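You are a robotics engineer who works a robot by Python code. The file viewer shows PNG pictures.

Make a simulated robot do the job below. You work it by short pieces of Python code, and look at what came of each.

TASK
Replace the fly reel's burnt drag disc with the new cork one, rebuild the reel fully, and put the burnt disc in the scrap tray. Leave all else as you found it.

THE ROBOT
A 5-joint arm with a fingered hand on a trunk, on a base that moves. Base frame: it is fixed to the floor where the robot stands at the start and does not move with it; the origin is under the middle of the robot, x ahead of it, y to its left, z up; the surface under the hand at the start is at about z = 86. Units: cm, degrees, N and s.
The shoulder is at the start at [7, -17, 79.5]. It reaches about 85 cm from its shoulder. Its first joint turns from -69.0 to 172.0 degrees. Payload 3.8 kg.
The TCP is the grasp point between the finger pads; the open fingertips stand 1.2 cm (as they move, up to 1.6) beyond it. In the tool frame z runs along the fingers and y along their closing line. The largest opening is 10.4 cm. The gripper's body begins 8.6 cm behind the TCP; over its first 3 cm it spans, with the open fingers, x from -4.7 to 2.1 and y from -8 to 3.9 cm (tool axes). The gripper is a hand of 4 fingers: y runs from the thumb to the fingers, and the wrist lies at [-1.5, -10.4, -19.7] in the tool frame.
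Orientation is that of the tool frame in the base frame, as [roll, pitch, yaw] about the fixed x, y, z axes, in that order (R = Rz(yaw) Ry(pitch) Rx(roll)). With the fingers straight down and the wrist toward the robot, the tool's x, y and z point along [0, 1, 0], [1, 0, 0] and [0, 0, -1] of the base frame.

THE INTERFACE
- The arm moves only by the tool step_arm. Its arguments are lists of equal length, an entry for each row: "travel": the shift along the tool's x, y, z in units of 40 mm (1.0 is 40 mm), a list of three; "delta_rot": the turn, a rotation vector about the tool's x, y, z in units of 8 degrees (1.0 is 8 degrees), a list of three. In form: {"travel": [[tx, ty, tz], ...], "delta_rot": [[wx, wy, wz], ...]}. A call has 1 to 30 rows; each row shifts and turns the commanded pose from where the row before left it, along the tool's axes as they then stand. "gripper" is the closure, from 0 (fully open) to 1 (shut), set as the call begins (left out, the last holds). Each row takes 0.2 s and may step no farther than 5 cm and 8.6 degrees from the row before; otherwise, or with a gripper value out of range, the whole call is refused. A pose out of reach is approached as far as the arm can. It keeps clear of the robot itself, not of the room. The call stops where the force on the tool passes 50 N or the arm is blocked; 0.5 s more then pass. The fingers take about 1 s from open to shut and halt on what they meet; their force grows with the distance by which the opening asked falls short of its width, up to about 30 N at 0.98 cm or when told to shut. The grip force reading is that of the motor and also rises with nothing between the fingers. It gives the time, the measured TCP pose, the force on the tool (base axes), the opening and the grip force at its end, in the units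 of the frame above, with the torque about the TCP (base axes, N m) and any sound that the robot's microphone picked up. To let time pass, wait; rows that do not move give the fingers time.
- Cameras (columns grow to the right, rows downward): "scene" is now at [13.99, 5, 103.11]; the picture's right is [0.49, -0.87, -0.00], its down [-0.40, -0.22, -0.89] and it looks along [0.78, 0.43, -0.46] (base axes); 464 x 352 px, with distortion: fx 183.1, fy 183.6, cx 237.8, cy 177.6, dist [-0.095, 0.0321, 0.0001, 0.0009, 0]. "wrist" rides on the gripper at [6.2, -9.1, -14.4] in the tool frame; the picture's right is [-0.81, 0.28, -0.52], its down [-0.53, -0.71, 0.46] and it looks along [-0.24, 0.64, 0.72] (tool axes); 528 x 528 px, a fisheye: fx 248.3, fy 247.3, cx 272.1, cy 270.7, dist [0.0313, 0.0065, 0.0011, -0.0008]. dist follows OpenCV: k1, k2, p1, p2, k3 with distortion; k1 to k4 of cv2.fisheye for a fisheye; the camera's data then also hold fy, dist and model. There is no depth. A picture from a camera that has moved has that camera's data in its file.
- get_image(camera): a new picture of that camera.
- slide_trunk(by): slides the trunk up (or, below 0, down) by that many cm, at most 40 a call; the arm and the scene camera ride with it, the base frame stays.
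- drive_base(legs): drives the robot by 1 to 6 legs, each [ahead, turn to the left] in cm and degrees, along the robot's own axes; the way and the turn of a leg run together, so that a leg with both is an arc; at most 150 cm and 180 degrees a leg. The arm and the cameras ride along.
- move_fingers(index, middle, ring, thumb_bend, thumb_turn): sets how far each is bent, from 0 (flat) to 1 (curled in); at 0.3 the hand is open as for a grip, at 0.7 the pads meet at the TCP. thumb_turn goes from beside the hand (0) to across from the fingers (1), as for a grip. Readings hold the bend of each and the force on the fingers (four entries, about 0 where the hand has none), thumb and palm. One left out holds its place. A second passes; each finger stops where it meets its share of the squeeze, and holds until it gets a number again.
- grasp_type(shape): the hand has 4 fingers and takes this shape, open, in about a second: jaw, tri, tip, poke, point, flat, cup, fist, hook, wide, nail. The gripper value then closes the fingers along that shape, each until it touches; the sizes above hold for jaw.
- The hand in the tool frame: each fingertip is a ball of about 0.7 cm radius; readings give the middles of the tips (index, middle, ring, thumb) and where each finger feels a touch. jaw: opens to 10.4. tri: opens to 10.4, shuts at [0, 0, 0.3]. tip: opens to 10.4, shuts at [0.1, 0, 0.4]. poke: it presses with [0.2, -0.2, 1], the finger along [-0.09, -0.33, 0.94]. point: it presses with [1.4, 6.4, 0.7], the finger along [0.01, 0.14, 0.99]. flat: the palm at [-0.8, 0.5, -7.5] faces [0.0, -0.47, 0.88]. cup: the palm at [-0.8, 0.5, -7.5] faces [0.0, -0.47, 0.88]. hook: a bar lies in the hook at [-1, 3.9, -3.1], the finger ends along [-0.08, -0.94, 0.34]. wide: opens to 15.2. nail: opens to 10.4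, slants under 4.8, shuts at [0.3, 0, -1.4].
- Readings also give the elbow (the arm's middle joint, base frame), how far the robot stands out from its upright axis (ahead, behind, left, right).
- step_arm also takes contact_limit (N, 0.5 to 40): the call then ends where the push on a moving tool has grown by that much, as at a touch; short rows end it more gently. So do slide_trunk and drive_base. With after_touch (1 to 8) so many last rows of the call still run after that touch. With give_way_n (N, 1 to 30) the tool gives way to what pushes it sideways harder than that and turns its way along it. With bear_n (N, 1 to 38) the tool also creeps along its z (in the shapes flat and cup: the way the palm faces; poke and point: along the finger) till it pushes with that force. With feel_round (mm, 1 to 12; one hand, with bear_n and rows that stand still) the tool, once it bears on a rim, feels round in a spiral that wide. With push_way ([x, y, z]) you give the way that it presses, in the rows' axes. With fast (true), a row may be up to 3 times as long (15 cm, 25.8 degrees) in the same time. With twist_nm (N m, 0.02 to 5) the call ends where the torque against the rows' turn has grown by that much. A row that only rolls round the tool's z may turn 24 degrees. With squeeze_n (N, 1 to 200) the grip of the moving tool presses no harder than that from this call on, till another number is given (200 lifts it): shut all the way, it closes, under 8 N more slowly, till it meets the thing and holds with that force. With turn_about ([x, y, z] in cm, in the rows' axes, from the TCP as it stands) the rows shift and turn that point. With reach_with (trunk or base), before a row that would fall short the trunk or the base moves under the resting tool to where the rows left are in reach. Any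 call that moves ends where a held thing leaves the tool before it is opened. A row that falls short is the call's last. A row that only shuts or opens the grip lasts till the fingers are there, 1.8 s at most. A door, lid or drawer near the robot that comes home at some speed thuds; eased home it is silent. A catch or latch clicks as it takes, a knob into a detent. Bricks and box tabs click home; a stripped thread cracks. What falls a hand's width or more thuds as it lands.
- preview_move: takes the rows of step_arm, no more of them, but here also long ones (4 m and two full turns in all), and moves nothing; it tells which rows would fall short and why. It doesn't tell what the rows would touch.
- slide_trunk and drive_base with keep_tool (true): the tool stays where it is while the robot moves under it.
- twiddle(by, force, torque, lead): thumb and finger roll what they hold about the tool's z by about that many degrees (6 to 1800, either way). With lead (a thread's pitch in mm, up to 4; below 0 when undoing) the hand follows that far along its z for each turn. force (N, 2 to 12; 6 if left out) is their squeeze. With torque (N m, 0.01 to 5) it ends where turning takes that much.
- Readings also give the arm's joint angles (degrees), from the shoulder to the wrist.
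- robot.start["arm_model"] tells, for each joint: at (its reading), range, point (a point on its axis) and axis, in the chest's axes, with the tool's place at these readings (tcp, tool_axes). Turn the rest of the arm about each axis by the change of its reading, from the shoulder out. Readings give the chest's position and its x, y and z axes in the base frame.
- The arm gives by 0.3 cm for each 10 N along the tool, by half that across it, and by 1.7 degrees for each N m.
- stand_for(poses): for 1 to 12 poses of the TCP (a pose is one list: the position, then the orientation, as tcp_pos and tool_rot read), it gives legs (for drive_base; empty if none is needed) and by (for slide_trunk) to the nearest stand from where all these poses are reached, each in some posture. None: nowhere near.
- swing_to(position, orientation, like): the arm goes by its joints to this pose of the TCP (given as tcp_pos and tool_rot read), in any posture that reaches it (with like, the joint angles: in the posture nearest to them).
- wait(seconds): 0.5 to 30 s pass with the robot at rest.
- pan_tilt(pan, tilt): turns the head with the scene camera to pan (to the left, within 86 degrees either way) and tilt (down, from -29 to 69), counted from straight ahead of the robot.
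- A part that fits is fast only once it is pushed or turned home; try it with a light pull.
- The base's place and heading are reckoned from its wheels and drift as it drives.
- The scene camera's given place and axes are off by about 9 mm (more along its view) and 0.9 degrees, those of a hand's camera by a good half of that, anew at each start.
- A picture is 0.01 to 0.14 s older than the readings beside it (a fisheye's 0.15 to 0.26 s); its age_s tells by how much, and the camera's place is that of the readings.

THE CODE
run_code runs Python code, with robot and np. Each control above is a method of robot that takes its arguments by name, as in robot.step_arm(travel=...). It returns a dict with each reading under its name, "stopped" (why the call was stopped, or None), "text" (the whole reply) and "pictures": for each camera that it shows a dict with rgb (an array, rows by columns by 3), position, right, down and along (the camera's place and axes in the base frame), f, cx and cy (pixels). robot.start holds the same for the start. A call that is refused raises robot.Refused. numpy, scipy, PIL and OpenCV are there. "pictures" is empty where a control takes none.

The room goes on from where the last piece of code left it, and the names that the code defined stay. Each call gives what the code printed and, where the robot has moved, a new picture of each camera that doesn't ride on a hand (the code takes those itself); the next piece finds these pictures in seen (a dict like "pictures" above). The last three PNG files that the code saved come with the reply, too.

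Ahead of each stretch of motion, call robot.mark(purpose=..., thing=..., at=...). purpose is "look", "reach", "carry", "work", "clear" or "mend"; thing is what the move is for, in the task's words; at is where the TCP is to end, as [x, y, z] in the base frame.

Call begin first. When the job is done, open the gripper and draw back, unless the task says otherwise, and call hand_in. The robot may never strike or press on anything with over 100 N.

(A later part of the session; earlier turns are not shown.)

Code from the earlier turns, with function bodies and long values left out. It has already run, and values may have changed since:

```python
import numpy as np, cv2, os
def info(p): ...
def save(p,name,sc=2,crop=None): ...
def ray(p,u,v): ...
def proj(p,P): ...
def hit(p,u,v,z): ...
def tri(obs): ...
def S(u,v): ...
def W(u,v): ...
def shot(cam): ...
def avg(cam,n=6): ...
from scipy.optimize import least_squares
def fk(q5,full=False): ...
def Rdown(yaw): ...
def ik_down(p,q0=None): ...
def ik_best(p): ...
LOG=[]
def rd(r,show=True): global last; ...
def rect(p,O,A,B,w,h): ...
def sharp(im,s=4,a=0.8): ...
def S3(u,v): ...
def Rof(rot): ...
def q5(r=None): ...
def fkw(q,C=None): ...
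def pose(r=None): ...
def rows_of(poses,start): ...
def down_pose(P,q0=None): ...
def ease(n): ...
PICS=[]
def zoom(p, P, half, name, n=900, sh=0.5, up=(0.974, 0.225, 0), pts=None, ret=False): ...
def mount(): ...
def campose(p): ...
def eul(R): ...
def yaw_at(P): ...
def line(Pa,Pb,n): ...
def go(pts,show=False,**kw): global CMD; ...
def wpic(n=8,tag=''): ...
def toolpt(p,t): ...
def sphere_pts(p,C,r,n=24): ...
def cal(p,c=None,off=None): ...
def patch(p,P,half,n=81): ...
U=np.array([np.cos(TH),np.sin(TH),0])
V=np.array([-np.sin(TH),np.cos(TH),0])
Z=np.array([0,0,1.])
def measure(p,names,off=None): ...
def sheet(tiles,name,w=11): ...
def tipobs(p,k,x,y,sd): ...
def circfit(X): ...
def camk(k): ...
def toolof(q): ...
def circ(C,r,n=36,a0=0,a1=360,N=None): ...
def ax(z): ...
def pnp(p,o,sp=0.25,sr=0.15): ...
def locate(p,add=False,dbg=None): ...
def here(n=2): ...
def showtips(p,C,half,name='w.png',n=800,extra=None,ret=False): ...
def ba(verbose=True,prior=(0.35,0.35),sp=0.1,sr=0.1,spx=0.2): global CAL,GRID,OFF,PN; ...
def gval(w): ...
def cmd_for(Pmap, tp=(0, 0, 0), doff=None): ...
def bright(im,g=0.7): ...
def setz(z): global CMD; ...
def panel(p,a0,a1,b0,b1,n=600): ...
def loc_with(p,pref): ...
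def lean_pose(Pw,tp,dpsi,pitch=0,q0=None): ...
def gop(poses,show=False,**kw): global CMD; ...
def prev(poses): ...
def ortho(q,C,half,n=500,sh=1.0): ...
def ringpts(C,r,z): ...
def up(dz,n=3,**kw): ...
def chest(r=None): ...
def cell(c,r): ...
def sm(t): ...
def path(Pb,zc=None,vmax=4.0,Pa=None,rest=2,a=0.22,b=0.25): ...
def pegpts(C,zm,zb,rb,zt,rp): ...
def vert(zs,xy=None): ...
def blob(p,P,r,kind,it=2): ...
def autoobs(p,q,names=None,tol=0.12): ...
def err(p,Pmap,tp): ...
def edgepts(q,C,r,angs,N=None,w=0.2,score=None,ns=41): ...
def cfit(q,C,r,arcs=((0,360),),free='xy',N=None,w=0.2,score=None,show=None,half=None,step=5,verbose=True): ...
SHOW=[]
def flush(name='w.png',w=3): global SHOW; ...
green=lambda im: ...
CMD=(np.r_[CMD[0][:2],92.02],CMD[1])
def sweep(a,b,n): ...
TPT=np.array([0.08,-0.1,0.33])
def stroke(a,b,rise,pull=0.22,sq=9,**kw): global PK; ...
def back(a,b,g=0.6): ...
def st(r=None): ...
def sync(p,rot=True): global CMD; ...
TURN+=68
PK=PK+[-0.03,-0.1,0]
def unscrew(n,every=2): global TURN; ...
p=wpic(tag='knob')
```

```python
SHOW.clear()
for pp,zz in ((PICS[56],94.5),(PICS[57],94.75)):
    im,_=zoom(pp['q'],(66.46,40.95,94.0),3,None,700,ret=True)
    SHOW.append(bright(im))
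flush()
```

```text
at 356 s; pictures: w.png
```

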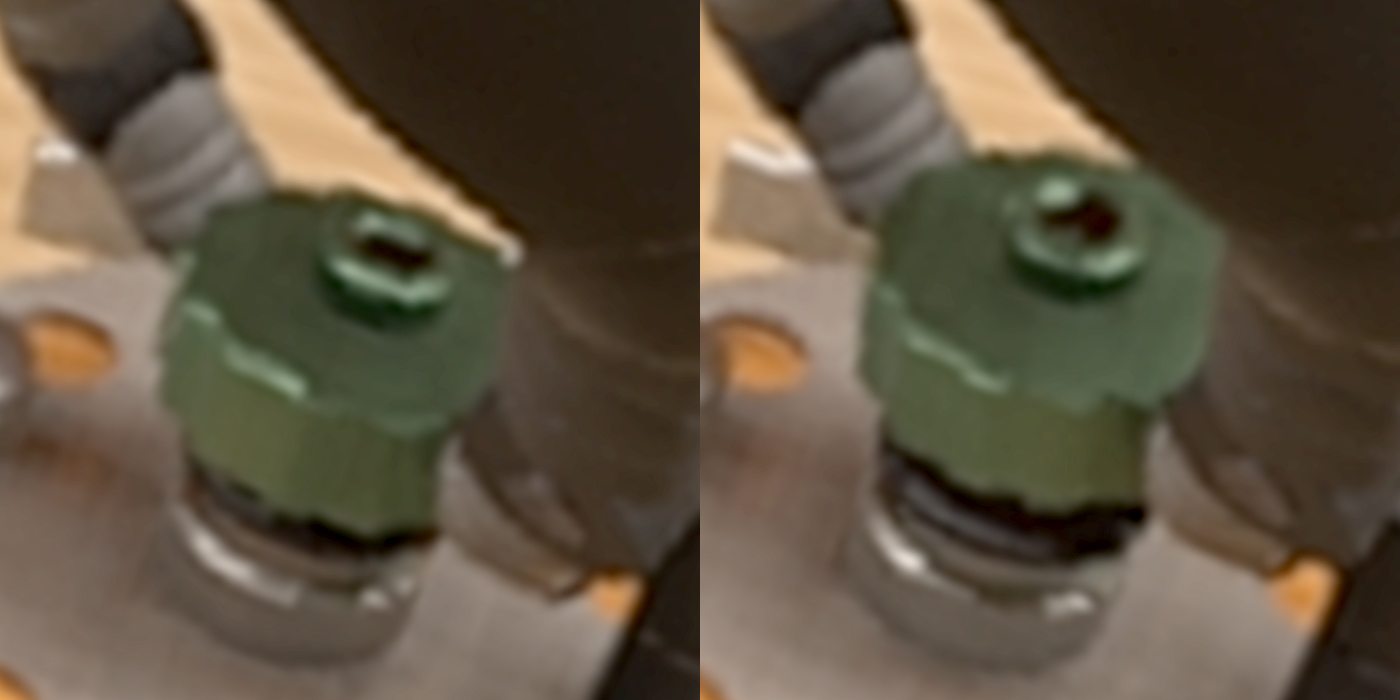

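```python
robot.mark(purpose="reach",thing="drag knob",at=list(PK))
ds=sweep(36,0,8)
r=gop([lean_pose(PK+[0,0,0.05],TPT,36)[0]]*2+[lean_pose(PK,TPT,d)[0] for d in ds]+[lean_pose(PK,TPT,0)[0]]*2,gripper=0.58); st()
p=wpic(tag='knob free'); q=locate(p)
C,rr,N=cfit(q,(66.46,40.9,94.6),1.6,arcs=((0,150),(210,360)),free='xy',show=True)
SHOW.append(bright(showtips(p,(66.46,40.95,94.3),3.5,None,500,ret=True)[0])); flush()
```

```text
t 358.4  tcp [66.72, 40.75, 94.55] [179.9, -0.2, 109.3] F [-0.1, -0.6, -0.1] T [0.01, 0.01, -0.01] open 4.4 ff [0.0, 0.0, 0.0, 0.0] tips [0.01, 2.83, 0.4] [-0.02, -2.92, 0.28] cz 134.42 {'mean force': [0.12, -0.43, 0.09]}
pic 58 knob free tool [66.62 40.73 94.48] [179.87  -0.12 109.24] cmd [66.56 40.76 94.46] [180.    -0.01 109.55]
loc n 14 rms 0.08 tool [66.6  40.86 94.45] [179.81  -0.2  109.33] -cmd [ 0.04  0.1  -0.01] -read [-0.12  0.11 -0.1 ] -cam [-0.02  0.12 -0.04] sd [0.01 0.02 0.01]
circle [66.42 41.01 94.6 ] r 1.600 tilt [0. 0.] inl 40/60 rms 0.029
tips [array([69.27, 41.8 , 94.06]), array([63.85, 39.87, 94.16])] mid [66.56 40.84 94.11]
at 358 s; pictures: scene, w.png
```

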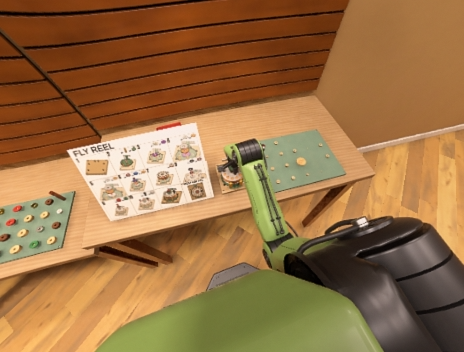

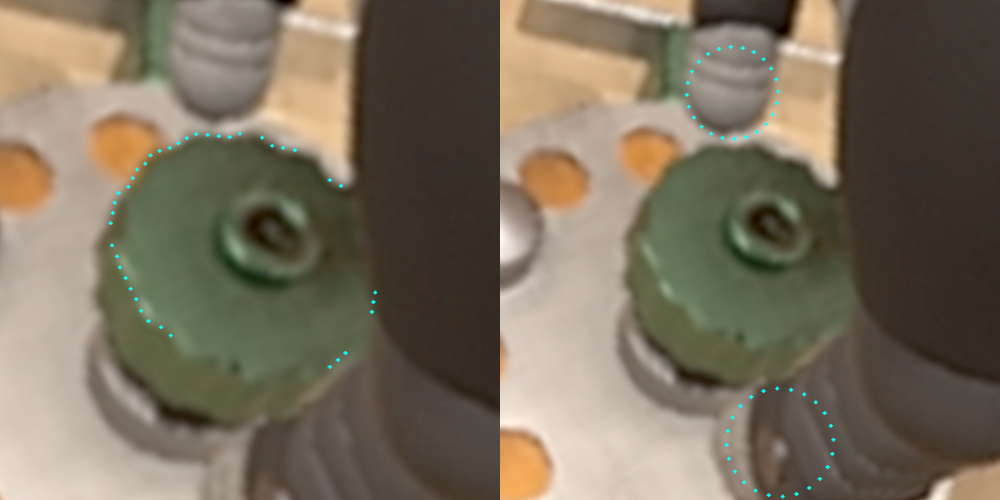

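```python
sync(p)
PK=np.array([66.44,40.98,94.08])
P0=lean_pose(PK,TPT,0)[0]
r=gop([P0]*2); 
r=gop([P0]*3,gripper=1.0,squeeze_n=10); st()
robot.mark(purpose="carry",thing="drag knob",at=list(P0[0]+[0,0,3]))
r=gop([(P0[0]+[0,0,dz],P0[1]) for dz in (0.3,0.7,1.2,1.8,2.4,3.0,3.0,3.0)],contact_limit=2.5); st()
p=wpic(tag='knob lifted'); q=locate(p)
SHOW.append(bright(showtips(p,(66.46,40.95,95),4.5,None,800,ret=True)[0])); flush()
save(p,'a.png',2)
```

```text
t 360.8  tcp [66.6, 40.88, 94.51] [179.9, -0.1, 109.7] F [-0.7, 0.0, -0.3] T [0.0, -0.03, 0.01] open 2.94 ff [8.4, 0.0, 0.1, 9.6] tips [0.12, 2.09, 0.42] [0.0, -2.17, 0.28] cz 134.42 {'mean force': [-0.69, -0.12, -0.05], 'touch': [[0.1, 1.7, 0.46], None, None, [-0.1, -1.6, 0.3]]}
t 362.9  tcp [66.5, 40.97, 97.51] [179.9, -0.2, 109.7] F [-0.2, 0.7, -1.4] T [0.02, 0.0, 0.0] open 2.88 ff [9.0, 0.0, 0.0, 9.0] tips [0.12, 2.09, 0.42] [0.06, -2.1, 0.34] cz 134.42 {'mean force': [0.08, -0.02, -0.09], 'touch': [[0.13, 1.78, 0.42], None, None, [-0.15, -1.55, 0.37]]}
pic 59 knob lifted tool [66.54 40.87 97.39] [179.9   -0.06 109.78] cmd [66.56 40.94 97.41] [-180.     -0.01  109.9 ]
loc n 15 rms 0.05 tool [66.53 40.98 97.45] [179.86  -0.11 109.78] -cmd [-0.03  0.04  0.04] -read [ 0.03  0.01 -0.06] -cam [-0.01  0.11  0.06] sd [0.01 0.02 0.01]
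tips [array([68.46, 41.8 , 97.04]), array([64.53, 40.32, 97.11])] mid [66.49 41.06 97.07]
at 363 s; pictures: scene, w.png, a.png
```

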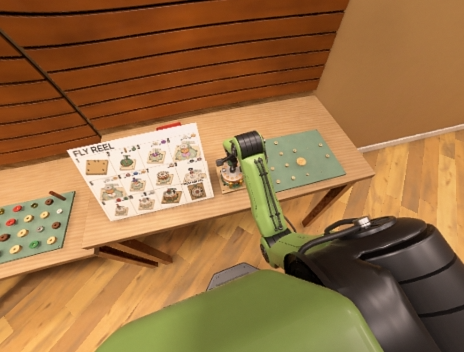

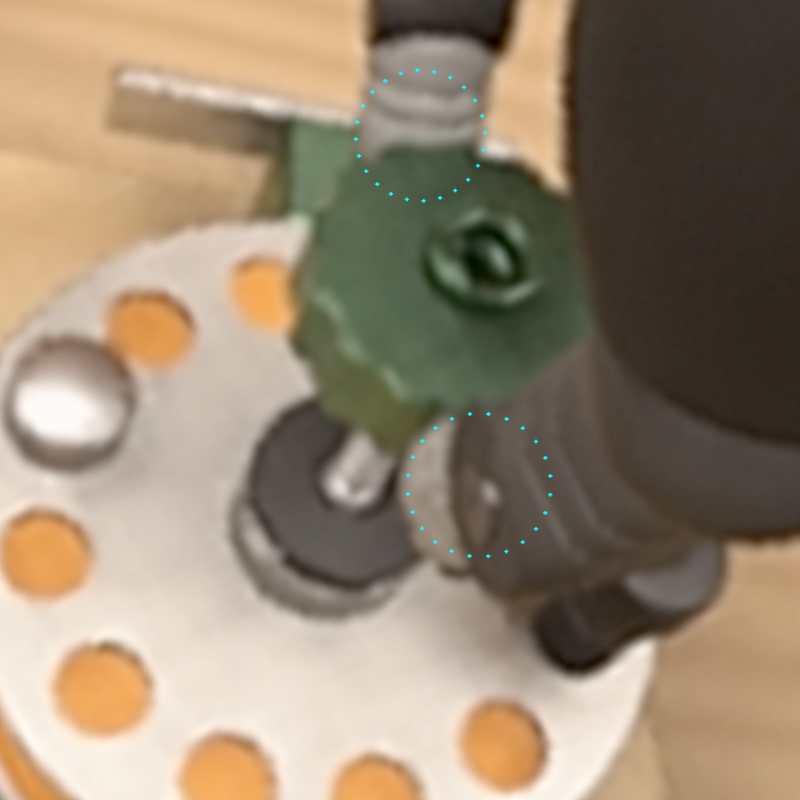

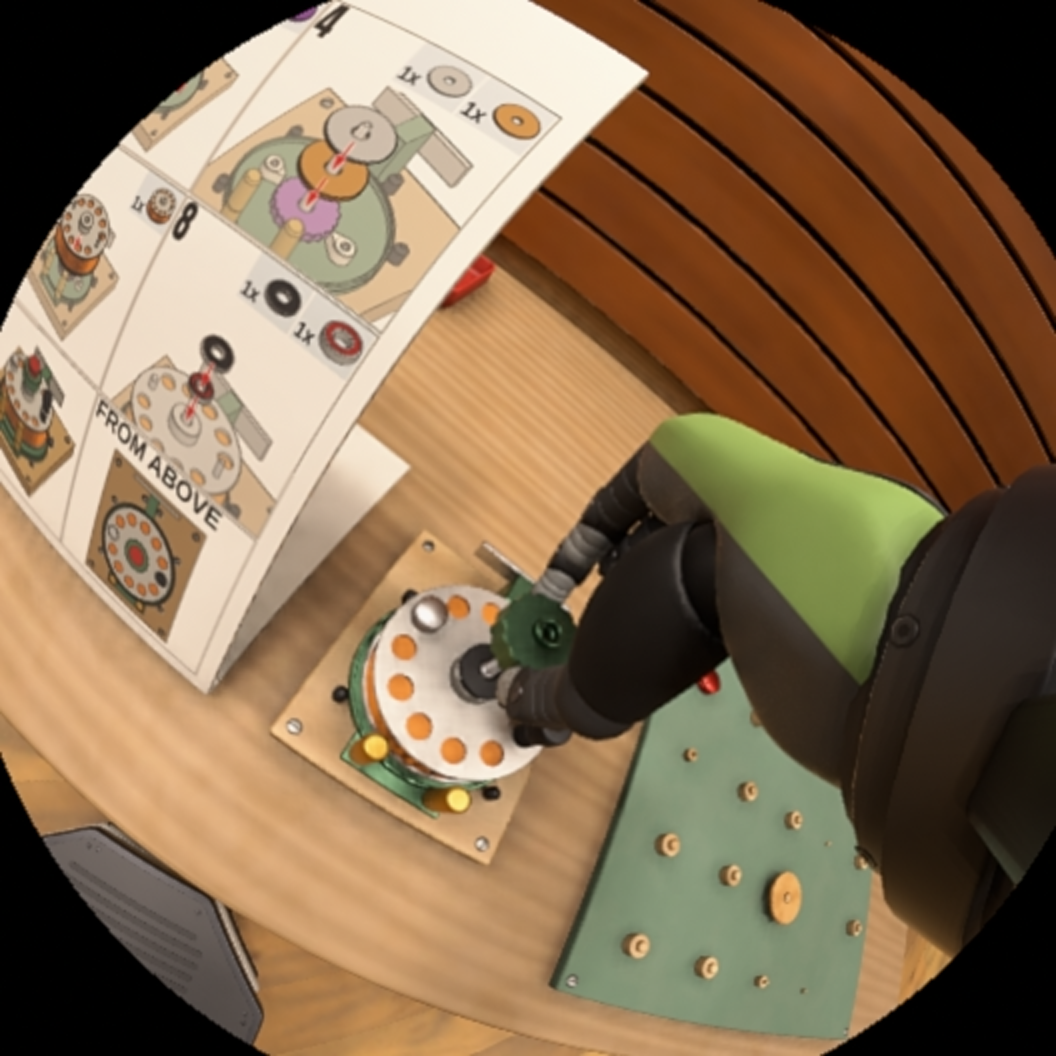

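```python
C,rr,N=cfit(q,(66.45,41.0,97.55),1.6,arcs=((0,150),(190,230),(320,360)),free='xy',show=True)
C2,rr,N=cfit(q,C,1.6,arcs=((0,150),(190,230),(320,360)),free='xyzt',show=True)
print('in tool',p['R'].T@(C-p['P']),p['R'].T@(C2-p['P']))
Cw,rw,_=cfit(q,(66.45,40.95,92.35),1.15,arcs=((60,220),),free='xyr',show=True)
flush()
```

```text
circle [66.56 41.09 97.55] r 1.600 tilt [0. 0.] inl 27/46 rms 0.025
circle [67.81 40.96 95.87] r 1.600 tilt [-9.2  7.3] inl 30/46 rms 0.023
in tool [ 0.09  0.07 -0.1 ] [-0.45  1.19  1.58]
circle [66.55 40.85 92.35] r 1.302 tilt [0. 0.] inl 28/32 rms 0.022
at 363 s; pictures: w.png
```

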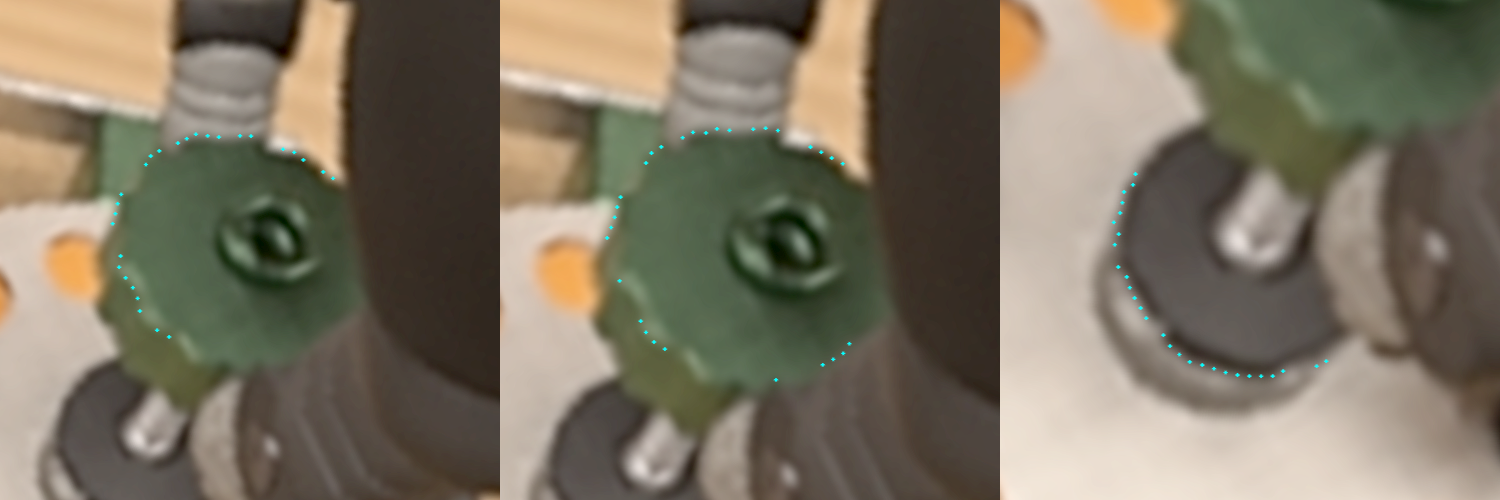

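```python
sync(p)
KNOBMAP=73*U+14.7*V; KNOBMAP[2]=86.2; print(KNOBMAP)
Pb=np.r_[KNOBMAP[:2],88.5]
robot.mark(purpose="carry",thing="drag knob",at=[Pb[0],Pb[1],87.85])
r=go(path(Pb,97.45,rest=0)); st()
r=go(vert([88.25,88.1,87.95,87.8,87.65,87.5]),contact_limit=1.8); st()
p=wpic(tag='knob down'); q=locate(p)
SHOW.append(bright(showtips(p,Pb-[0,0,1],4,None,800,ret=True)[0])); flush()
```

```text
[67.98 30.39 86.2 ]
t 364.7  tcp [68.02, 30.27, 88.72] [179.9, 0.2, 90.4] F [-0.6, 0.3, 0.3] T [-0.01, 0.01, -0.01] open 2.86 ff [8.9, 0.0, 0.0, 8.9] tips [0.12, 2.09, 0.42] [0.06, -2.1, 0.34] cz 134.42 {'touch': [[0.13, 1.76, 0.39], None, None, [0.02, -1.62, 0.34]]}
t 366.2  tcp [68.08, 30.2, 87.59] [179.9, 0.1, 90.4] F [1.0, 0.3, -0.6] T [0.02, -0.01, 0.03] open 2.86 ff [9.0, 0.0, 0.0, 8.9] tips [0.12, 2.09, 0.42] [0.06, -2.1, 0.34] cz 134.42 {'touch': [[0.07, 1.72, 0.44], None, None, [0.0, -1.62, 0.36]]}
pic 60 knob down tool [67.95 30.23 87.74] [179.9    0.06  90.37] cmd [67.98 30.39 87.5 ] [180.    0.   90.6]
loc n 6 rms 0.11 tool [67.9  30.26 87.78] [179.92   0.13  90.43] -cmd [-0.08 -0.13  0.28] -read [-0.18  0.06  0.19] -cam [-0.05  0.03  0.04] sd [0.02 0.02 0.01]
tips [array([69.99, 30.39, 87.36]), array([65.8 , 30.3 , 87.44])] mid [67.89 30.35 87.4 ]
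at 366 s; pictures: scene, w.png
```

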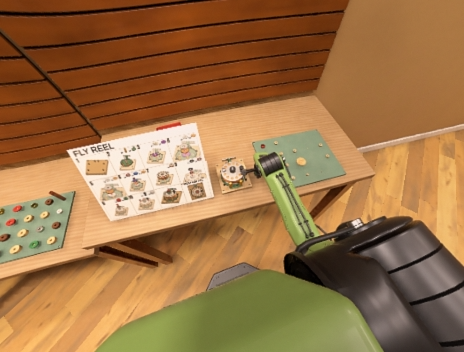

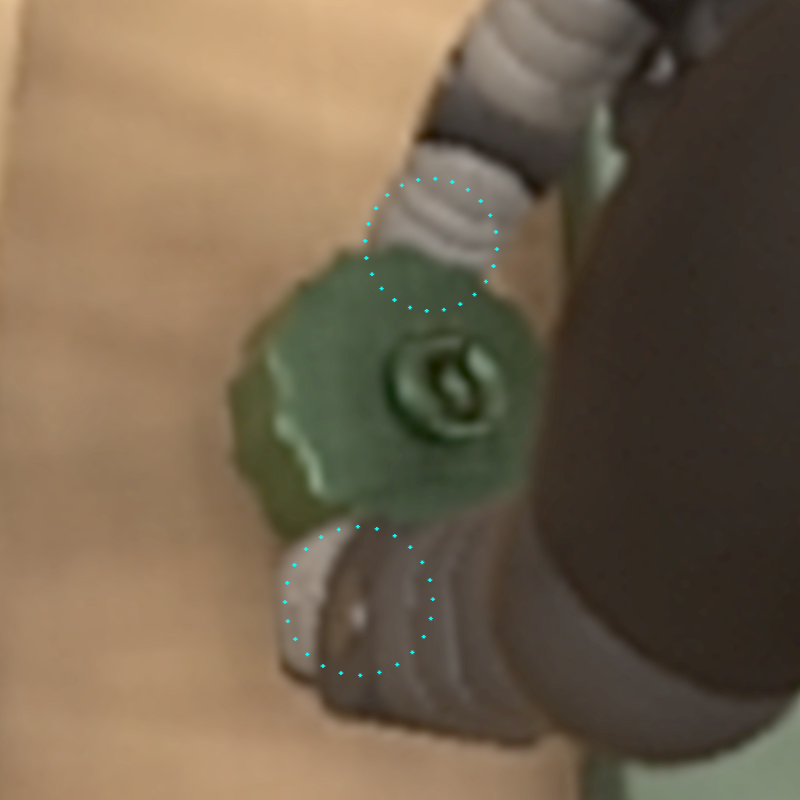

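```python
r=go(vert([87.4,87.3,87.2,87.1,87.0,86.9]),contact_limit=1.8); st()
p=wpic(tag='knob down'); q=locate(p)
SHOW.append(bright(showtips(p,Pb-[0,0,1],4,None,800,ret=True)[0])); flush()
```

```text
t 368.0 STOP stopped in row 6: the force on the tool changed by as much as was asked; the commanded pose now lies on the row's line, as far along as the tool got tcp [67.94, 30.41, 87.25] [179.9, 0.3, 90.8] F [-0.3, 0.2, 1.4] T [0.03, 0.06, 0.01] open 2.85 ff [9.0, 0.0, 0.0, 10.0] tips [0.12, 2.09, 0.42] [0.06, -2.1, 0.34] cz 134.41 {'touch': [[0.11, 1.69, 0.4], None, None, [0.09, -1.71, 0.37]]}
pic 61 knob down tool [67.94 30.21 87.28] [179.91   0.26  90.89] cmd [67.98 30.39 86.9 ] [180.     0.    90.85]
loc n 4 rms 0.03 tool [67.92 30.3  87.21] [179.9    0.31  90.84] -cmd [-0.06 -0.09  0.31] -read [-0.02 -0.11 -0.04] -cam [-0.02  0.09 -0.07] sd [0.02 0.03 0.02]
tips [array([70.01, 30.45, 86.8 ]), array([65.82, 30.33, 86.87])] mid [67.91 30.39 86.83]
at 368 s; pictures: scene, w.png
```

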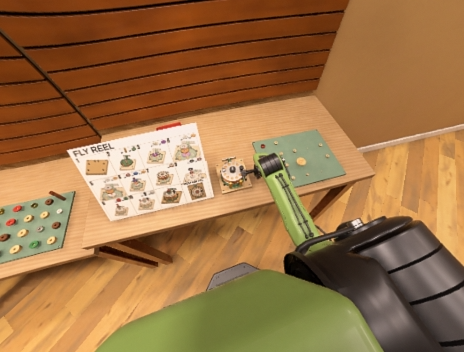

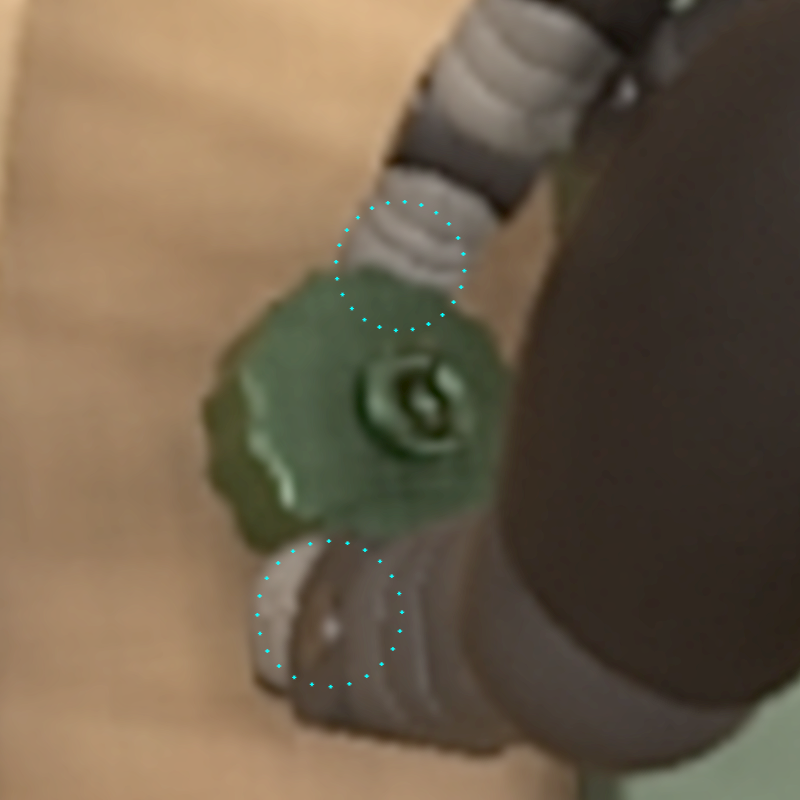

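```python
setz(87.3); KNOBTCP=p['P'].copy()
robot.mark(purpose="clear",thing="drag knob",at=[68,30.4,91])
r=go(here(2),gripper=0.56); st()
r=go(vert([87.8,88.8,90.0,90.8,91.0]))
pk=wpic(tag='knob standing'); locate(pk)
r=rd(robot.grasp_type('nail'),False); st()
robot.mark(purpose="reach",thing="washer",at=[66.5,40.9,95.3])
Pb=np.array([66.5,40.75,95.6])
r=go(path(Pb,96.5),gripper=0.64); st()
p=wpic(tag='washer hover'); q=locate(p)
SHOW.append(bright(zoom(pk['q'],KNOBMAP+[0,0,1],3,None,700,ret=True)[0]))
SHOW.append(bright(showtips(p,(66.5,40.9,93.5),4,None,700,ret=True)[0])); flush()
```

```text
t 369.5  tcp [67.95, 30.39, 87.23] [179.9, 0.3, 90.8] F [-0.6, 1.0, 0.6] T [-0.02, -0.04, 0.0] open 4.71 ff [0.3, 0.1, 0.0, 0.1] tips [-0.01, 2.95, 0.35] [0.02, -3.13, 0.27] cz 134.42 {'mean force': [0.11, 0.04, 0.5]}
pic 62 knob standing tool [67.97 30.08 90.95] [179.76   0.43  89.53] cmd [67.98 30.39 91.  ] [180.     0.    89.15]
loc n 8 rms 0.13 tool [67.93 30.18 90.79] [179.82   0.41  89.52] -cmd [-0.06 -0.21 -0.21] -read [-0.17  0.13 -0.14] -cam [-0.04  0.1  -0.16] sd [0.02 0.02 0.01]
Traceback (most recent call last):
  File "code106", line 6, in <module>
    r=rd(robot.grasp_type('nail'),False); st()
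         ~~~~~~~~~~~~~~~~^^^^^^^^
TypeError: Robot.__getattr__.<locals>.call() takes 0 positional arguments but 1 was given
at 371 s; pictures: scene
```

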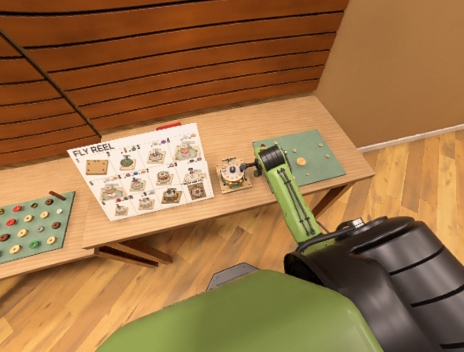

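```python
r=rd(robot.grasp_type(shape='nail'),False); st()
robot.mark(purpose="reach",thing="washer",at=[66.5,40.9,95.3])
Pb=np.array([66.5,40.75,95.6])
r=go(path(Pb,96.5),gripper=0.64); st()
p=wpic(tag='washer hover'); q=locate(p)
SHOW.append(bright(zoom(pk['q'],KNOBMAP+[0,0,1],3,None,700,ret=True)[0]))
SHOW.append(bright(showtips(p,(66.5,40.9,93.5),4,None,700,ret=True)[0])); flush()
```

```text
t 371.7  tcp [68.1, 30.06, 90.92] [179.7, 0.4, 89.5] F [-0.1, -0.1, 0.4] T [0.0, -0.01, -0.03] open 9.15 ff [0.0, 0.1, 0.0, 0.0] tips [-0.02, 5.82, 0.15] [-0.01, -5.84, 0.05] cz 134.42 {}
t 373.9  tcp [66.44, 40.71, 95.46] [180.0, 0.5, 109.8] F [-0.4, 0.5, -0.1] T [0.03, -0.01, 0.0] open 3.8 ff [0.1, 0.0, 0.0, 0.0] tips [0.13, 2.68, -1.38] [0.2, -2.69, -1.58] cz 134.42 {'mean force': [0.06, 0.44, -0.37]}
pic 63 washer hover tool [66.46 40.65 95.52] [-179.92    0.41  109.85] cmd [66.5  40.75 95.6 ] [180.     0.   109.58]
loc n 15 rms 0.09 tool [66.5  40.66 95.47] [179.98   0.36 109.9 ] -cmd [ 0.   -0.09 -0.13] -read [ 0.06 -0.05  0.01] -cam [ 0.04  0.01 -0.05] sd [0.01 0.02 0.01]
tips [array([68.97, 41.71, 96.85]), array([63.9 , 39.94, 97.05])] mid [66.44 40.83 96.95]
at 374 s; pictures: scene, w.png
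```

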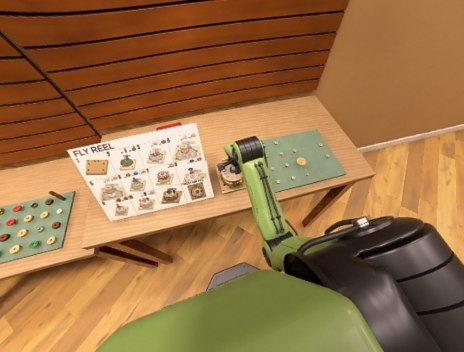

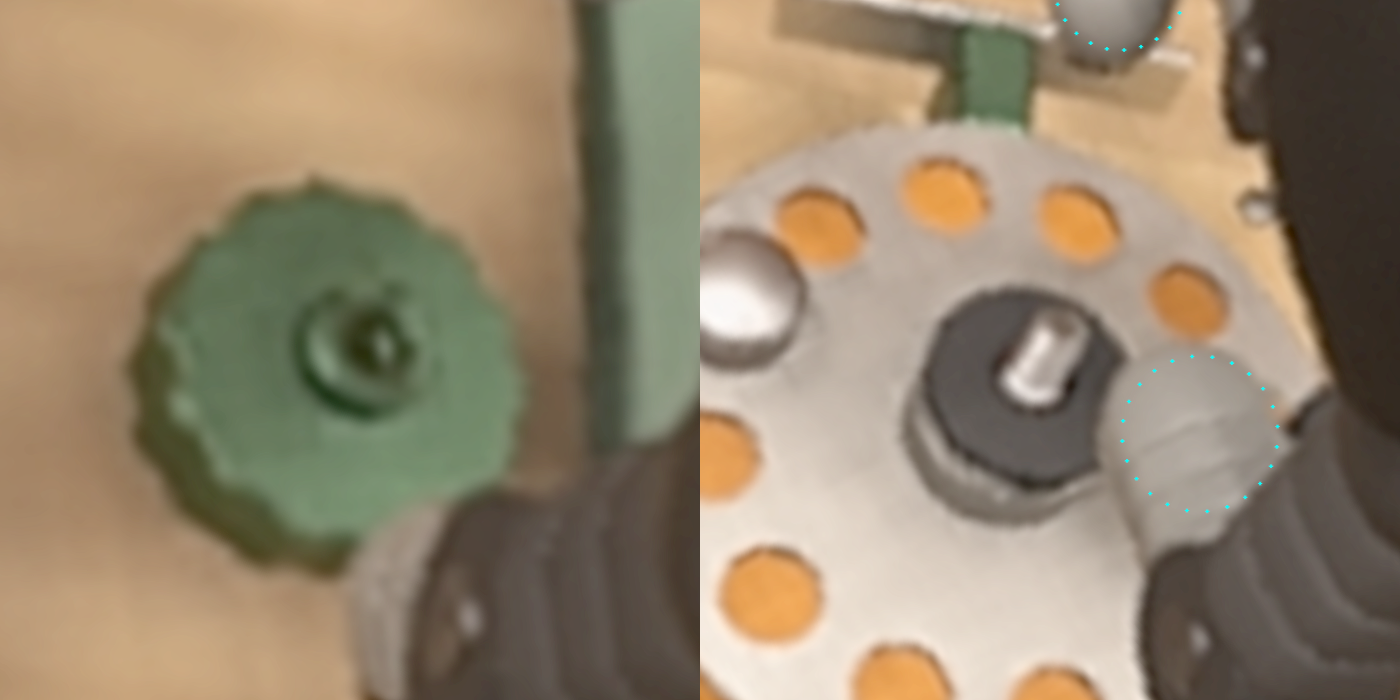

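```python
for i in (57,60,61,62,59,63):
    qq=PICS[i]['q']; print(i,np.round(qq['position'],2))
    pts=np.vstack([circ(np.array([66.48,40.93,z]),1.2) for z in (92.6,)]+[[[66.48,40.93,z] for z in np.arange(91,95.1,0.5)]])
    SHOW.append(bright(zoom(qq,(66.5,40.9,92.6),2.5,None,600,pts=pts,ret=True)[0]))
flush()
```

```text
57 [ 51.2   40.52 104.85]
60 [ 58.73  36.48 102.41]
61 [ 58.7   36.49 101.82]
62 [ 58.83  36.61 105.37]
59 [ 55.82  43.74 112.09]
63 [ 55.77  43.52 110.08]
at 374 s; pictures: w.png
```

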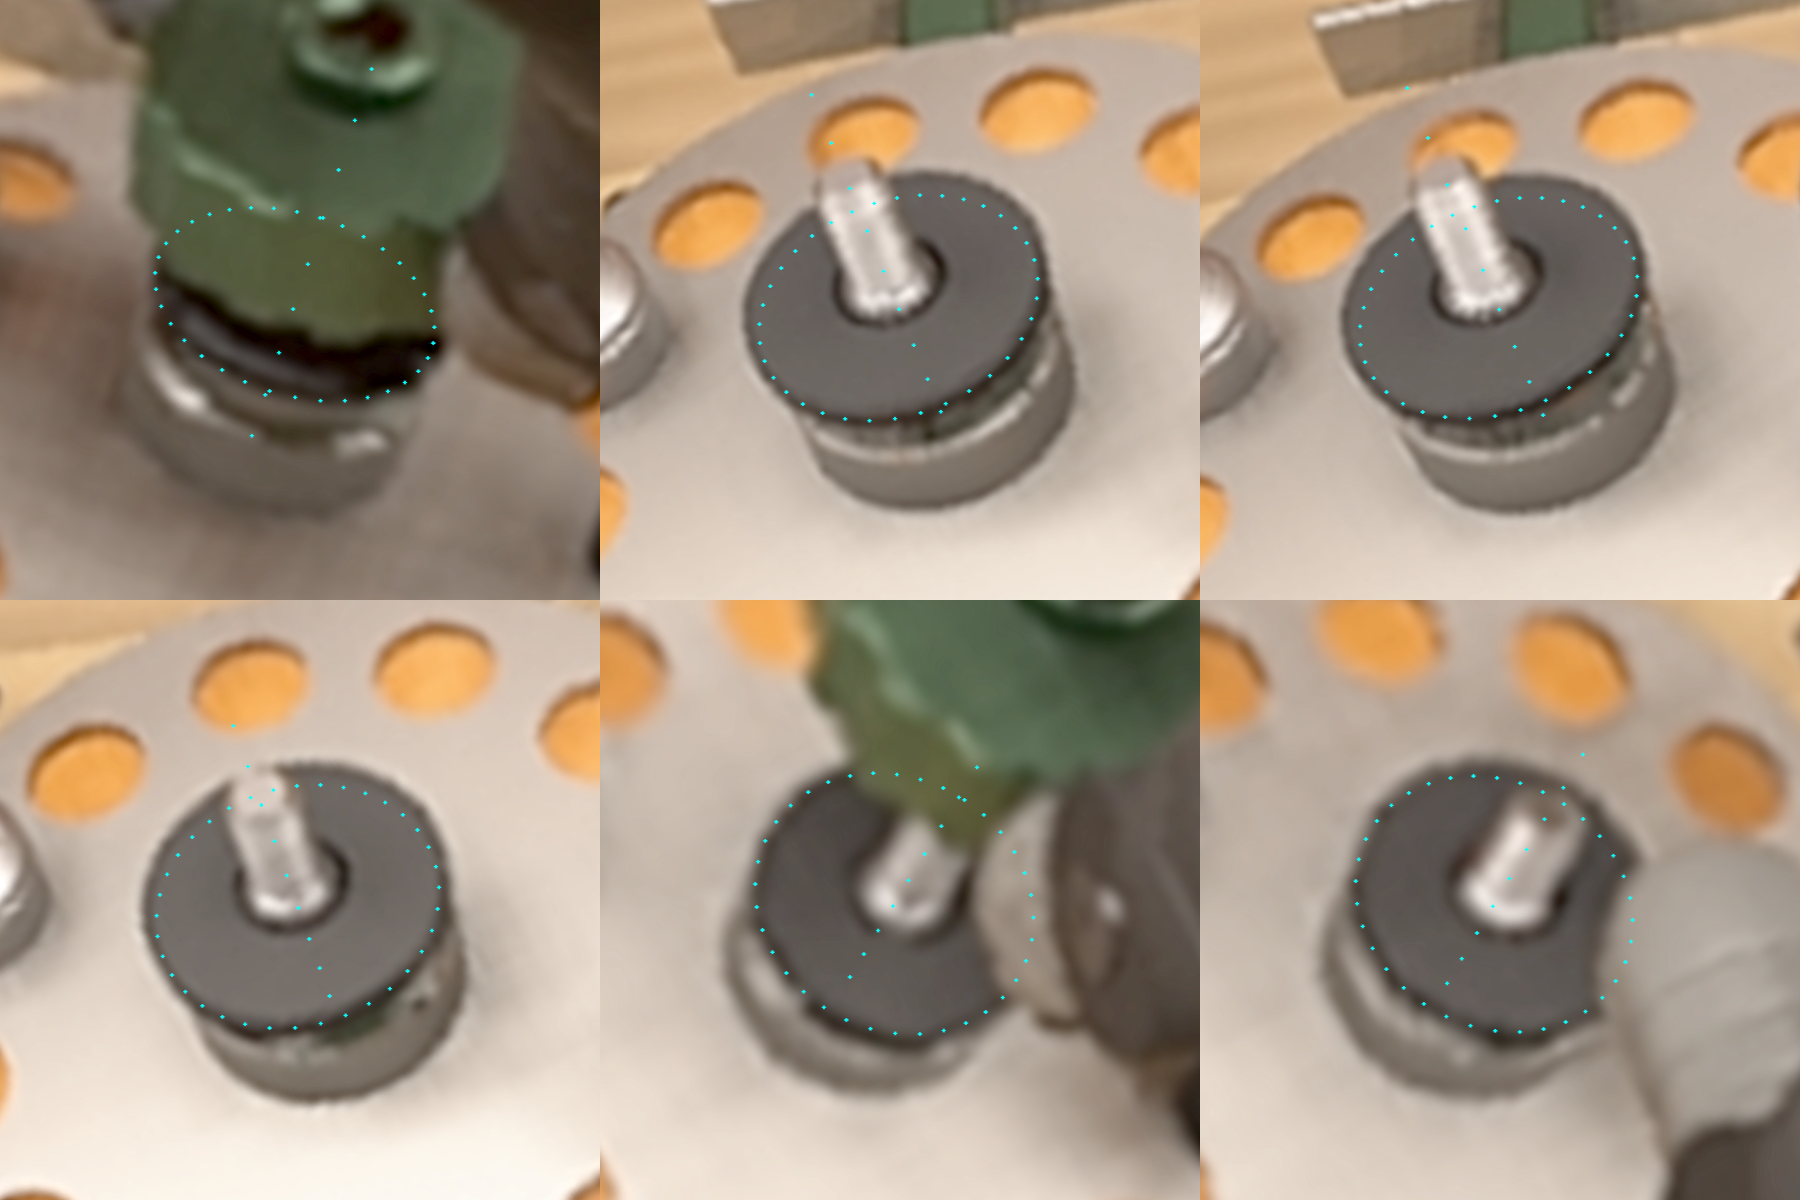

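```python
def camang(q,C):
    d=np.array(q['position'])-C; return np.degrees(np.arctan2(d@V,d@U))
def mfit(views,C,r,free='xyzr',w=0.15,score=None,step=5,show=False):
    """views: list of (q,arcs)"""
    C=np.array(C,float)
    for it in range(4):
        data=[]
        for q,arcs in views:
            angs=np.concatenate([np.arange(a,b,step) for a,b in arcs]).astype(float)
            uv,g=edgepts(q,C,r,angs,Z,w if it<2 else w*0.7,score); ok=g>0.25*np.median(g[g>0])
            data.append((np.array(q['position']),np.array([ray(q,*x) for x in uv[ok]])))
        def un(x):
            c=C.copy(); rr=r
            for i,ch in enumerate(free):
                if ch=='r': rr+=x[i]
                else: c['xyz'.index(ch)]+=x[i]
            return c,rr
        def res(x):
            c,rr=un(x)
            return np.concatenate([np.linalg.norm(o+D*((c[2]-o[2])/D[:,2])[:,None]-c,axis=1)-rr for o,D in data])
        s=least_squares(res,np.zeros(len(free)),loss='cauchy',f_scale=0.025); C,r=un(s.x)
    e=res(np.zeros(len(free))); inl=np.abs(e)<0.05
    print('mfit',np.round(C,3),'r %.3f'%r,'inl %d/%d rms %.3f'%(inl.sum(),len(e),np.sqrt((e[inl]**2).mean())))
    if show:
        for (q,_),(o,D) in zip(views,data):
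            P=o+D*((C[2]-o[2])/D[:,2])[:,None]
            SHOW.append(bright(zoom(q,C,r*1.5+0.3,None,500,pts=P,ret=True)[0]))
    return C,r
def far(q,C,h=95):
    a=camang(q,np.array(C)); return (q,((a+180-h,a+180+h),))
def near(q,C,h=70):
    a=camang(q,np.array(C)); return (q,((a-h,a+h),))
C0=np.array([66.5,40.92,92.7])
Qs=[PICS[i]['q'] for i in (60,61,62)]
Cw,rw=mfit([far(x,C0) for x in Qs]+[(PICS[63]['q'],((-50,90),))],C0,1.26,show=True)
Cb,rb=mfit([near(x,C0,60) for x in Qs]+[(PICS[63]['q'],((110,200),))],Cw-[0,0,0.15],rw,free='z',w=0.1,score=lambda im:-im.mean(-1),show=True)
flush(w=4)
```

```text
mfit [66.44 40.9  92.85] r 1.290 inl 135/140 rms 0.019
mfit [66.44 40.9  92.67] r 1.290 inl 85/88 rms 0.019
at 374 s; pictures: w.png
```

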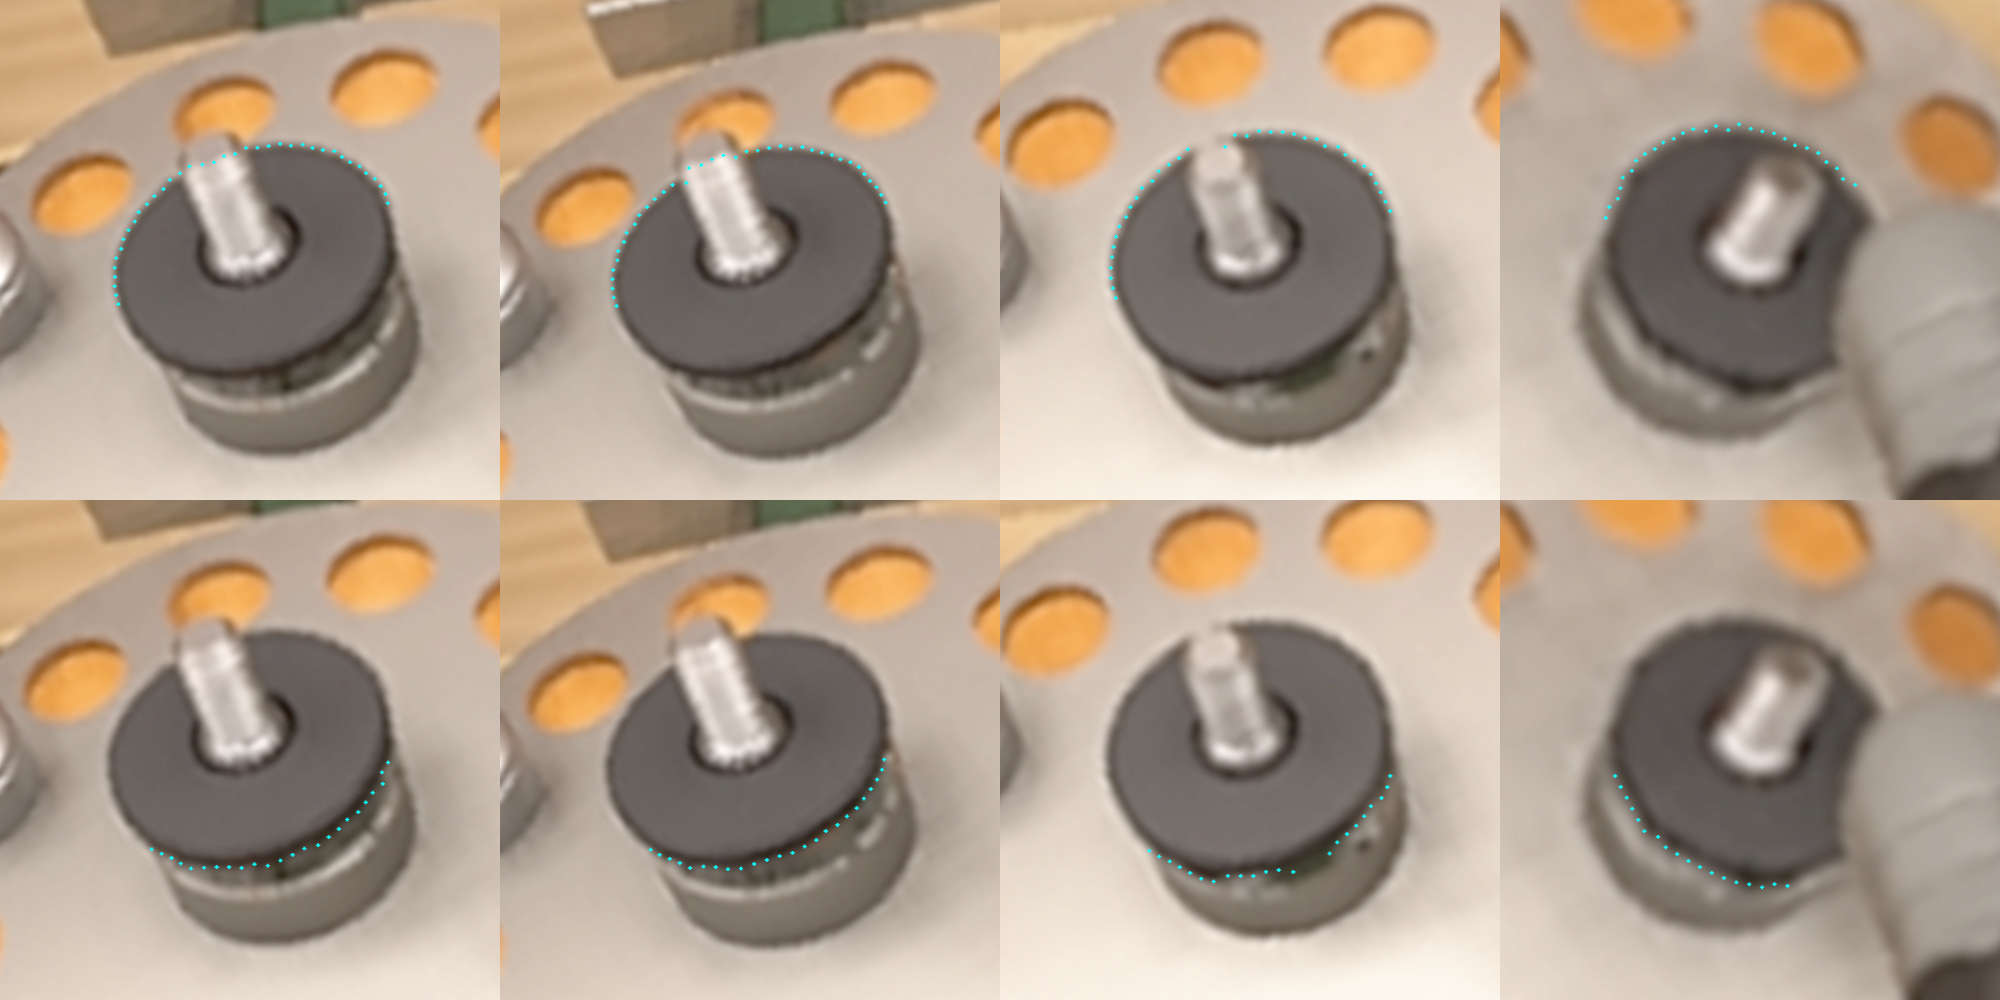

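```python
print(last['fingertips'], {k:v for k,v in last.items() if 'bend' in k or 'finger' in k})
Cc,rc=mfit([far(PICS[i]['q'],np.array([66.4,37.3,94.25]),85) for i in (60,61)],(66.3,37.3,94.25),0.8,free='xy',w=0.4,show=True)
print('crank in tool',p['R'].T@(Cc-np.r_[p['P'][:2],91.92]))
flush(); save(PICS[62],'a.png',2)
```

```text
[[0.13, 2.68, -1.38], [-0.92, -0.3, -4.6], [-2.51, -0.7, -5.42], [0.2, -2.69, -1.58]] {'bend': [0.66, 0.93, 0.95, 0.45, 1.0], 'finger forces': [0.1, 0.0, 0.0, 0.1, 0.0, 0.1], 'fingertips': [[0.13, 2.68, -1.38], [-0.92, -0.3, -4.6], [-2.51, -0.7, -5.42], [0.2, -2.69, -1.58]]}
mfit [66.26 37.31 94.25] r 0.800 inl 68/68 rms 0.012
crank in tool [-3.08 -1.37 -2.31]
at 374 s; pictures: w.png, a.png
```

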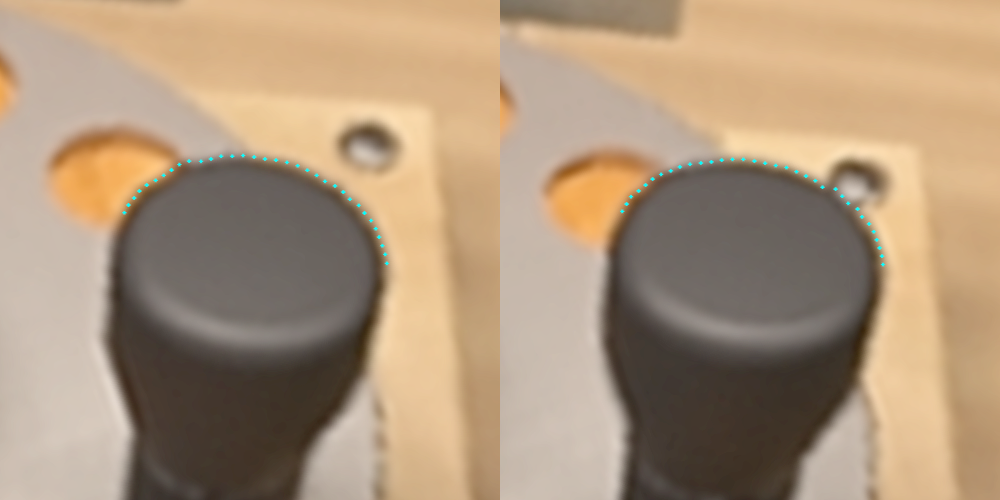

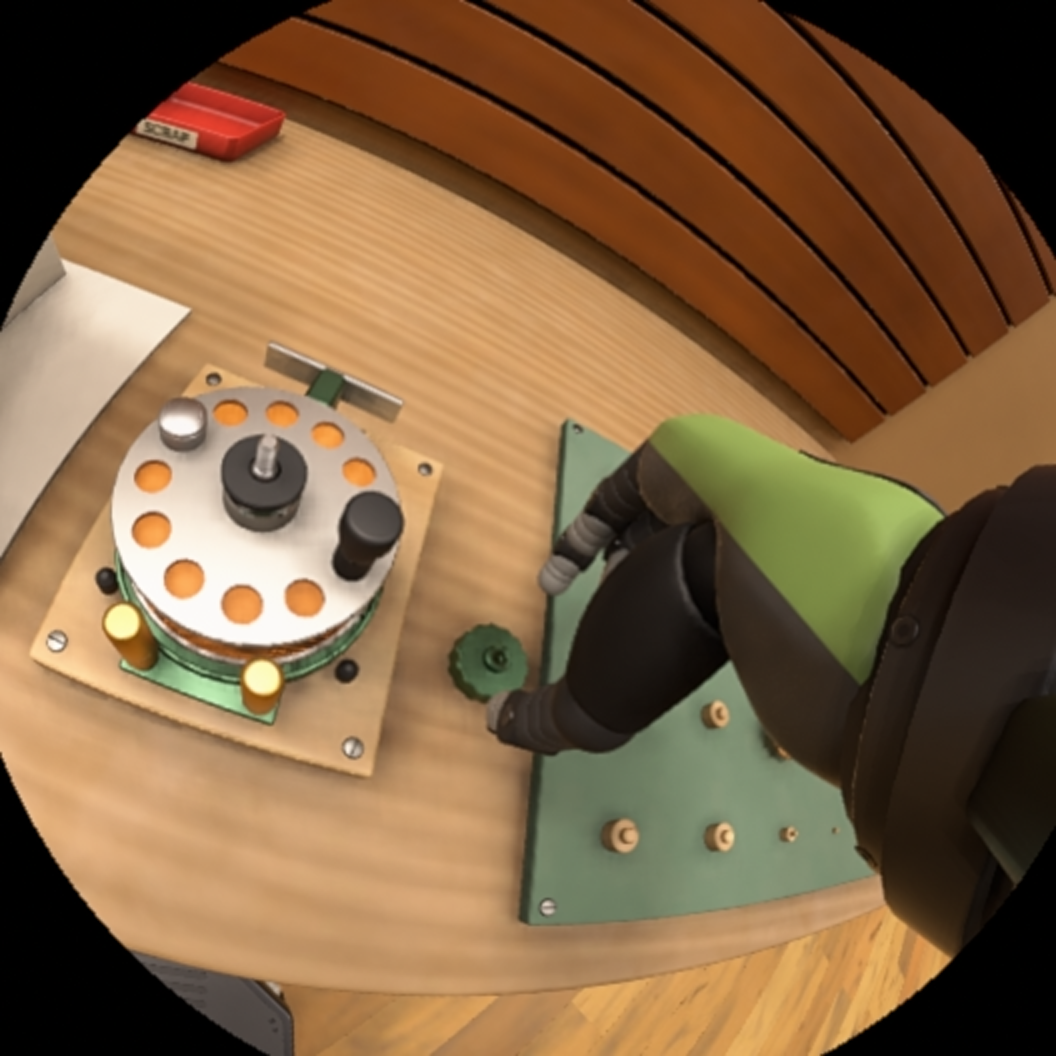

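```python
NP=np.array([0.2,-0.03,-0.62])
def goto_tp(Pmap,tp=None,n=4,rest=2,**kw):
    tp=NP if tp is None else tp
    Pb=cmd_for(Pmap,tp,np.zeros(3)); Pa=CMD[0]
    t=np.arange(1,n+1)/n
    # sideways correction early, depth eased
    pts=[np.r_[Pa[:2]+(Pb-Pa)[:2]*min(1,2*x),Pa[2]+(Pb-Pa)[2]*(1-(1-x)**1.7)] for x in t]+[Pb]*rest
    return go(pts,**kw)
def tpos(p,tp=None): return p['P']+p['R']@(NP if tp is None else np.array(tp))
sync(p)
TGT=np.array([66.44,40.90,92.54])
r=goto_tp(TGT,n=5,contact_limit=4); st()
p=wpic(tag='washer at'); q=locate(p); print('err',TGT-tpos(p))
SHOW.append(bright(showtips(p,(66.5,40.9,92.8),3.5,None,800,ret=True,extra=circ(Cw,rw))[0])); flush()
```

```text
t 376.1  tcp [66.5, 40.63, 91.88] [-180.0, 0.0, 109.4] F [-0.1, 0.3, 0.5] T [-0.01, 0.01, -0.01] open 3.79 ff [0.0, 0.0, 0.1, 0.0] tips [0.13, 2.68, -1.38] [0.2, -2.69, -1.58] cz 134.42 {'mean force': [-0.13, 0.07, 0.31]}
pic 64 washer at tool [66.63 40.71 91.74] [179.94   0.03 109.48] cmd [66.53 40.72 91.92] [180.     0.   109.48]
loc n 9 rms 0.07 tool [66.51 40.78 91.87] [179.97   0.01 109.55] -cmd [-0.02  0.06 -0.05] -read [ 0.01  0.15 -0.01] -cam [-0.12  0.07  0.13] sd [0.01 0.02 0.01]
err [ 0.02 -0.06  0.05]
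tips [array([68.99, 41.8 , 93.25]), array([63.91, 40.07, 93.45])] mid [66.45 40.93 93.35]
at 376 s; pictures: scene, w.png
```

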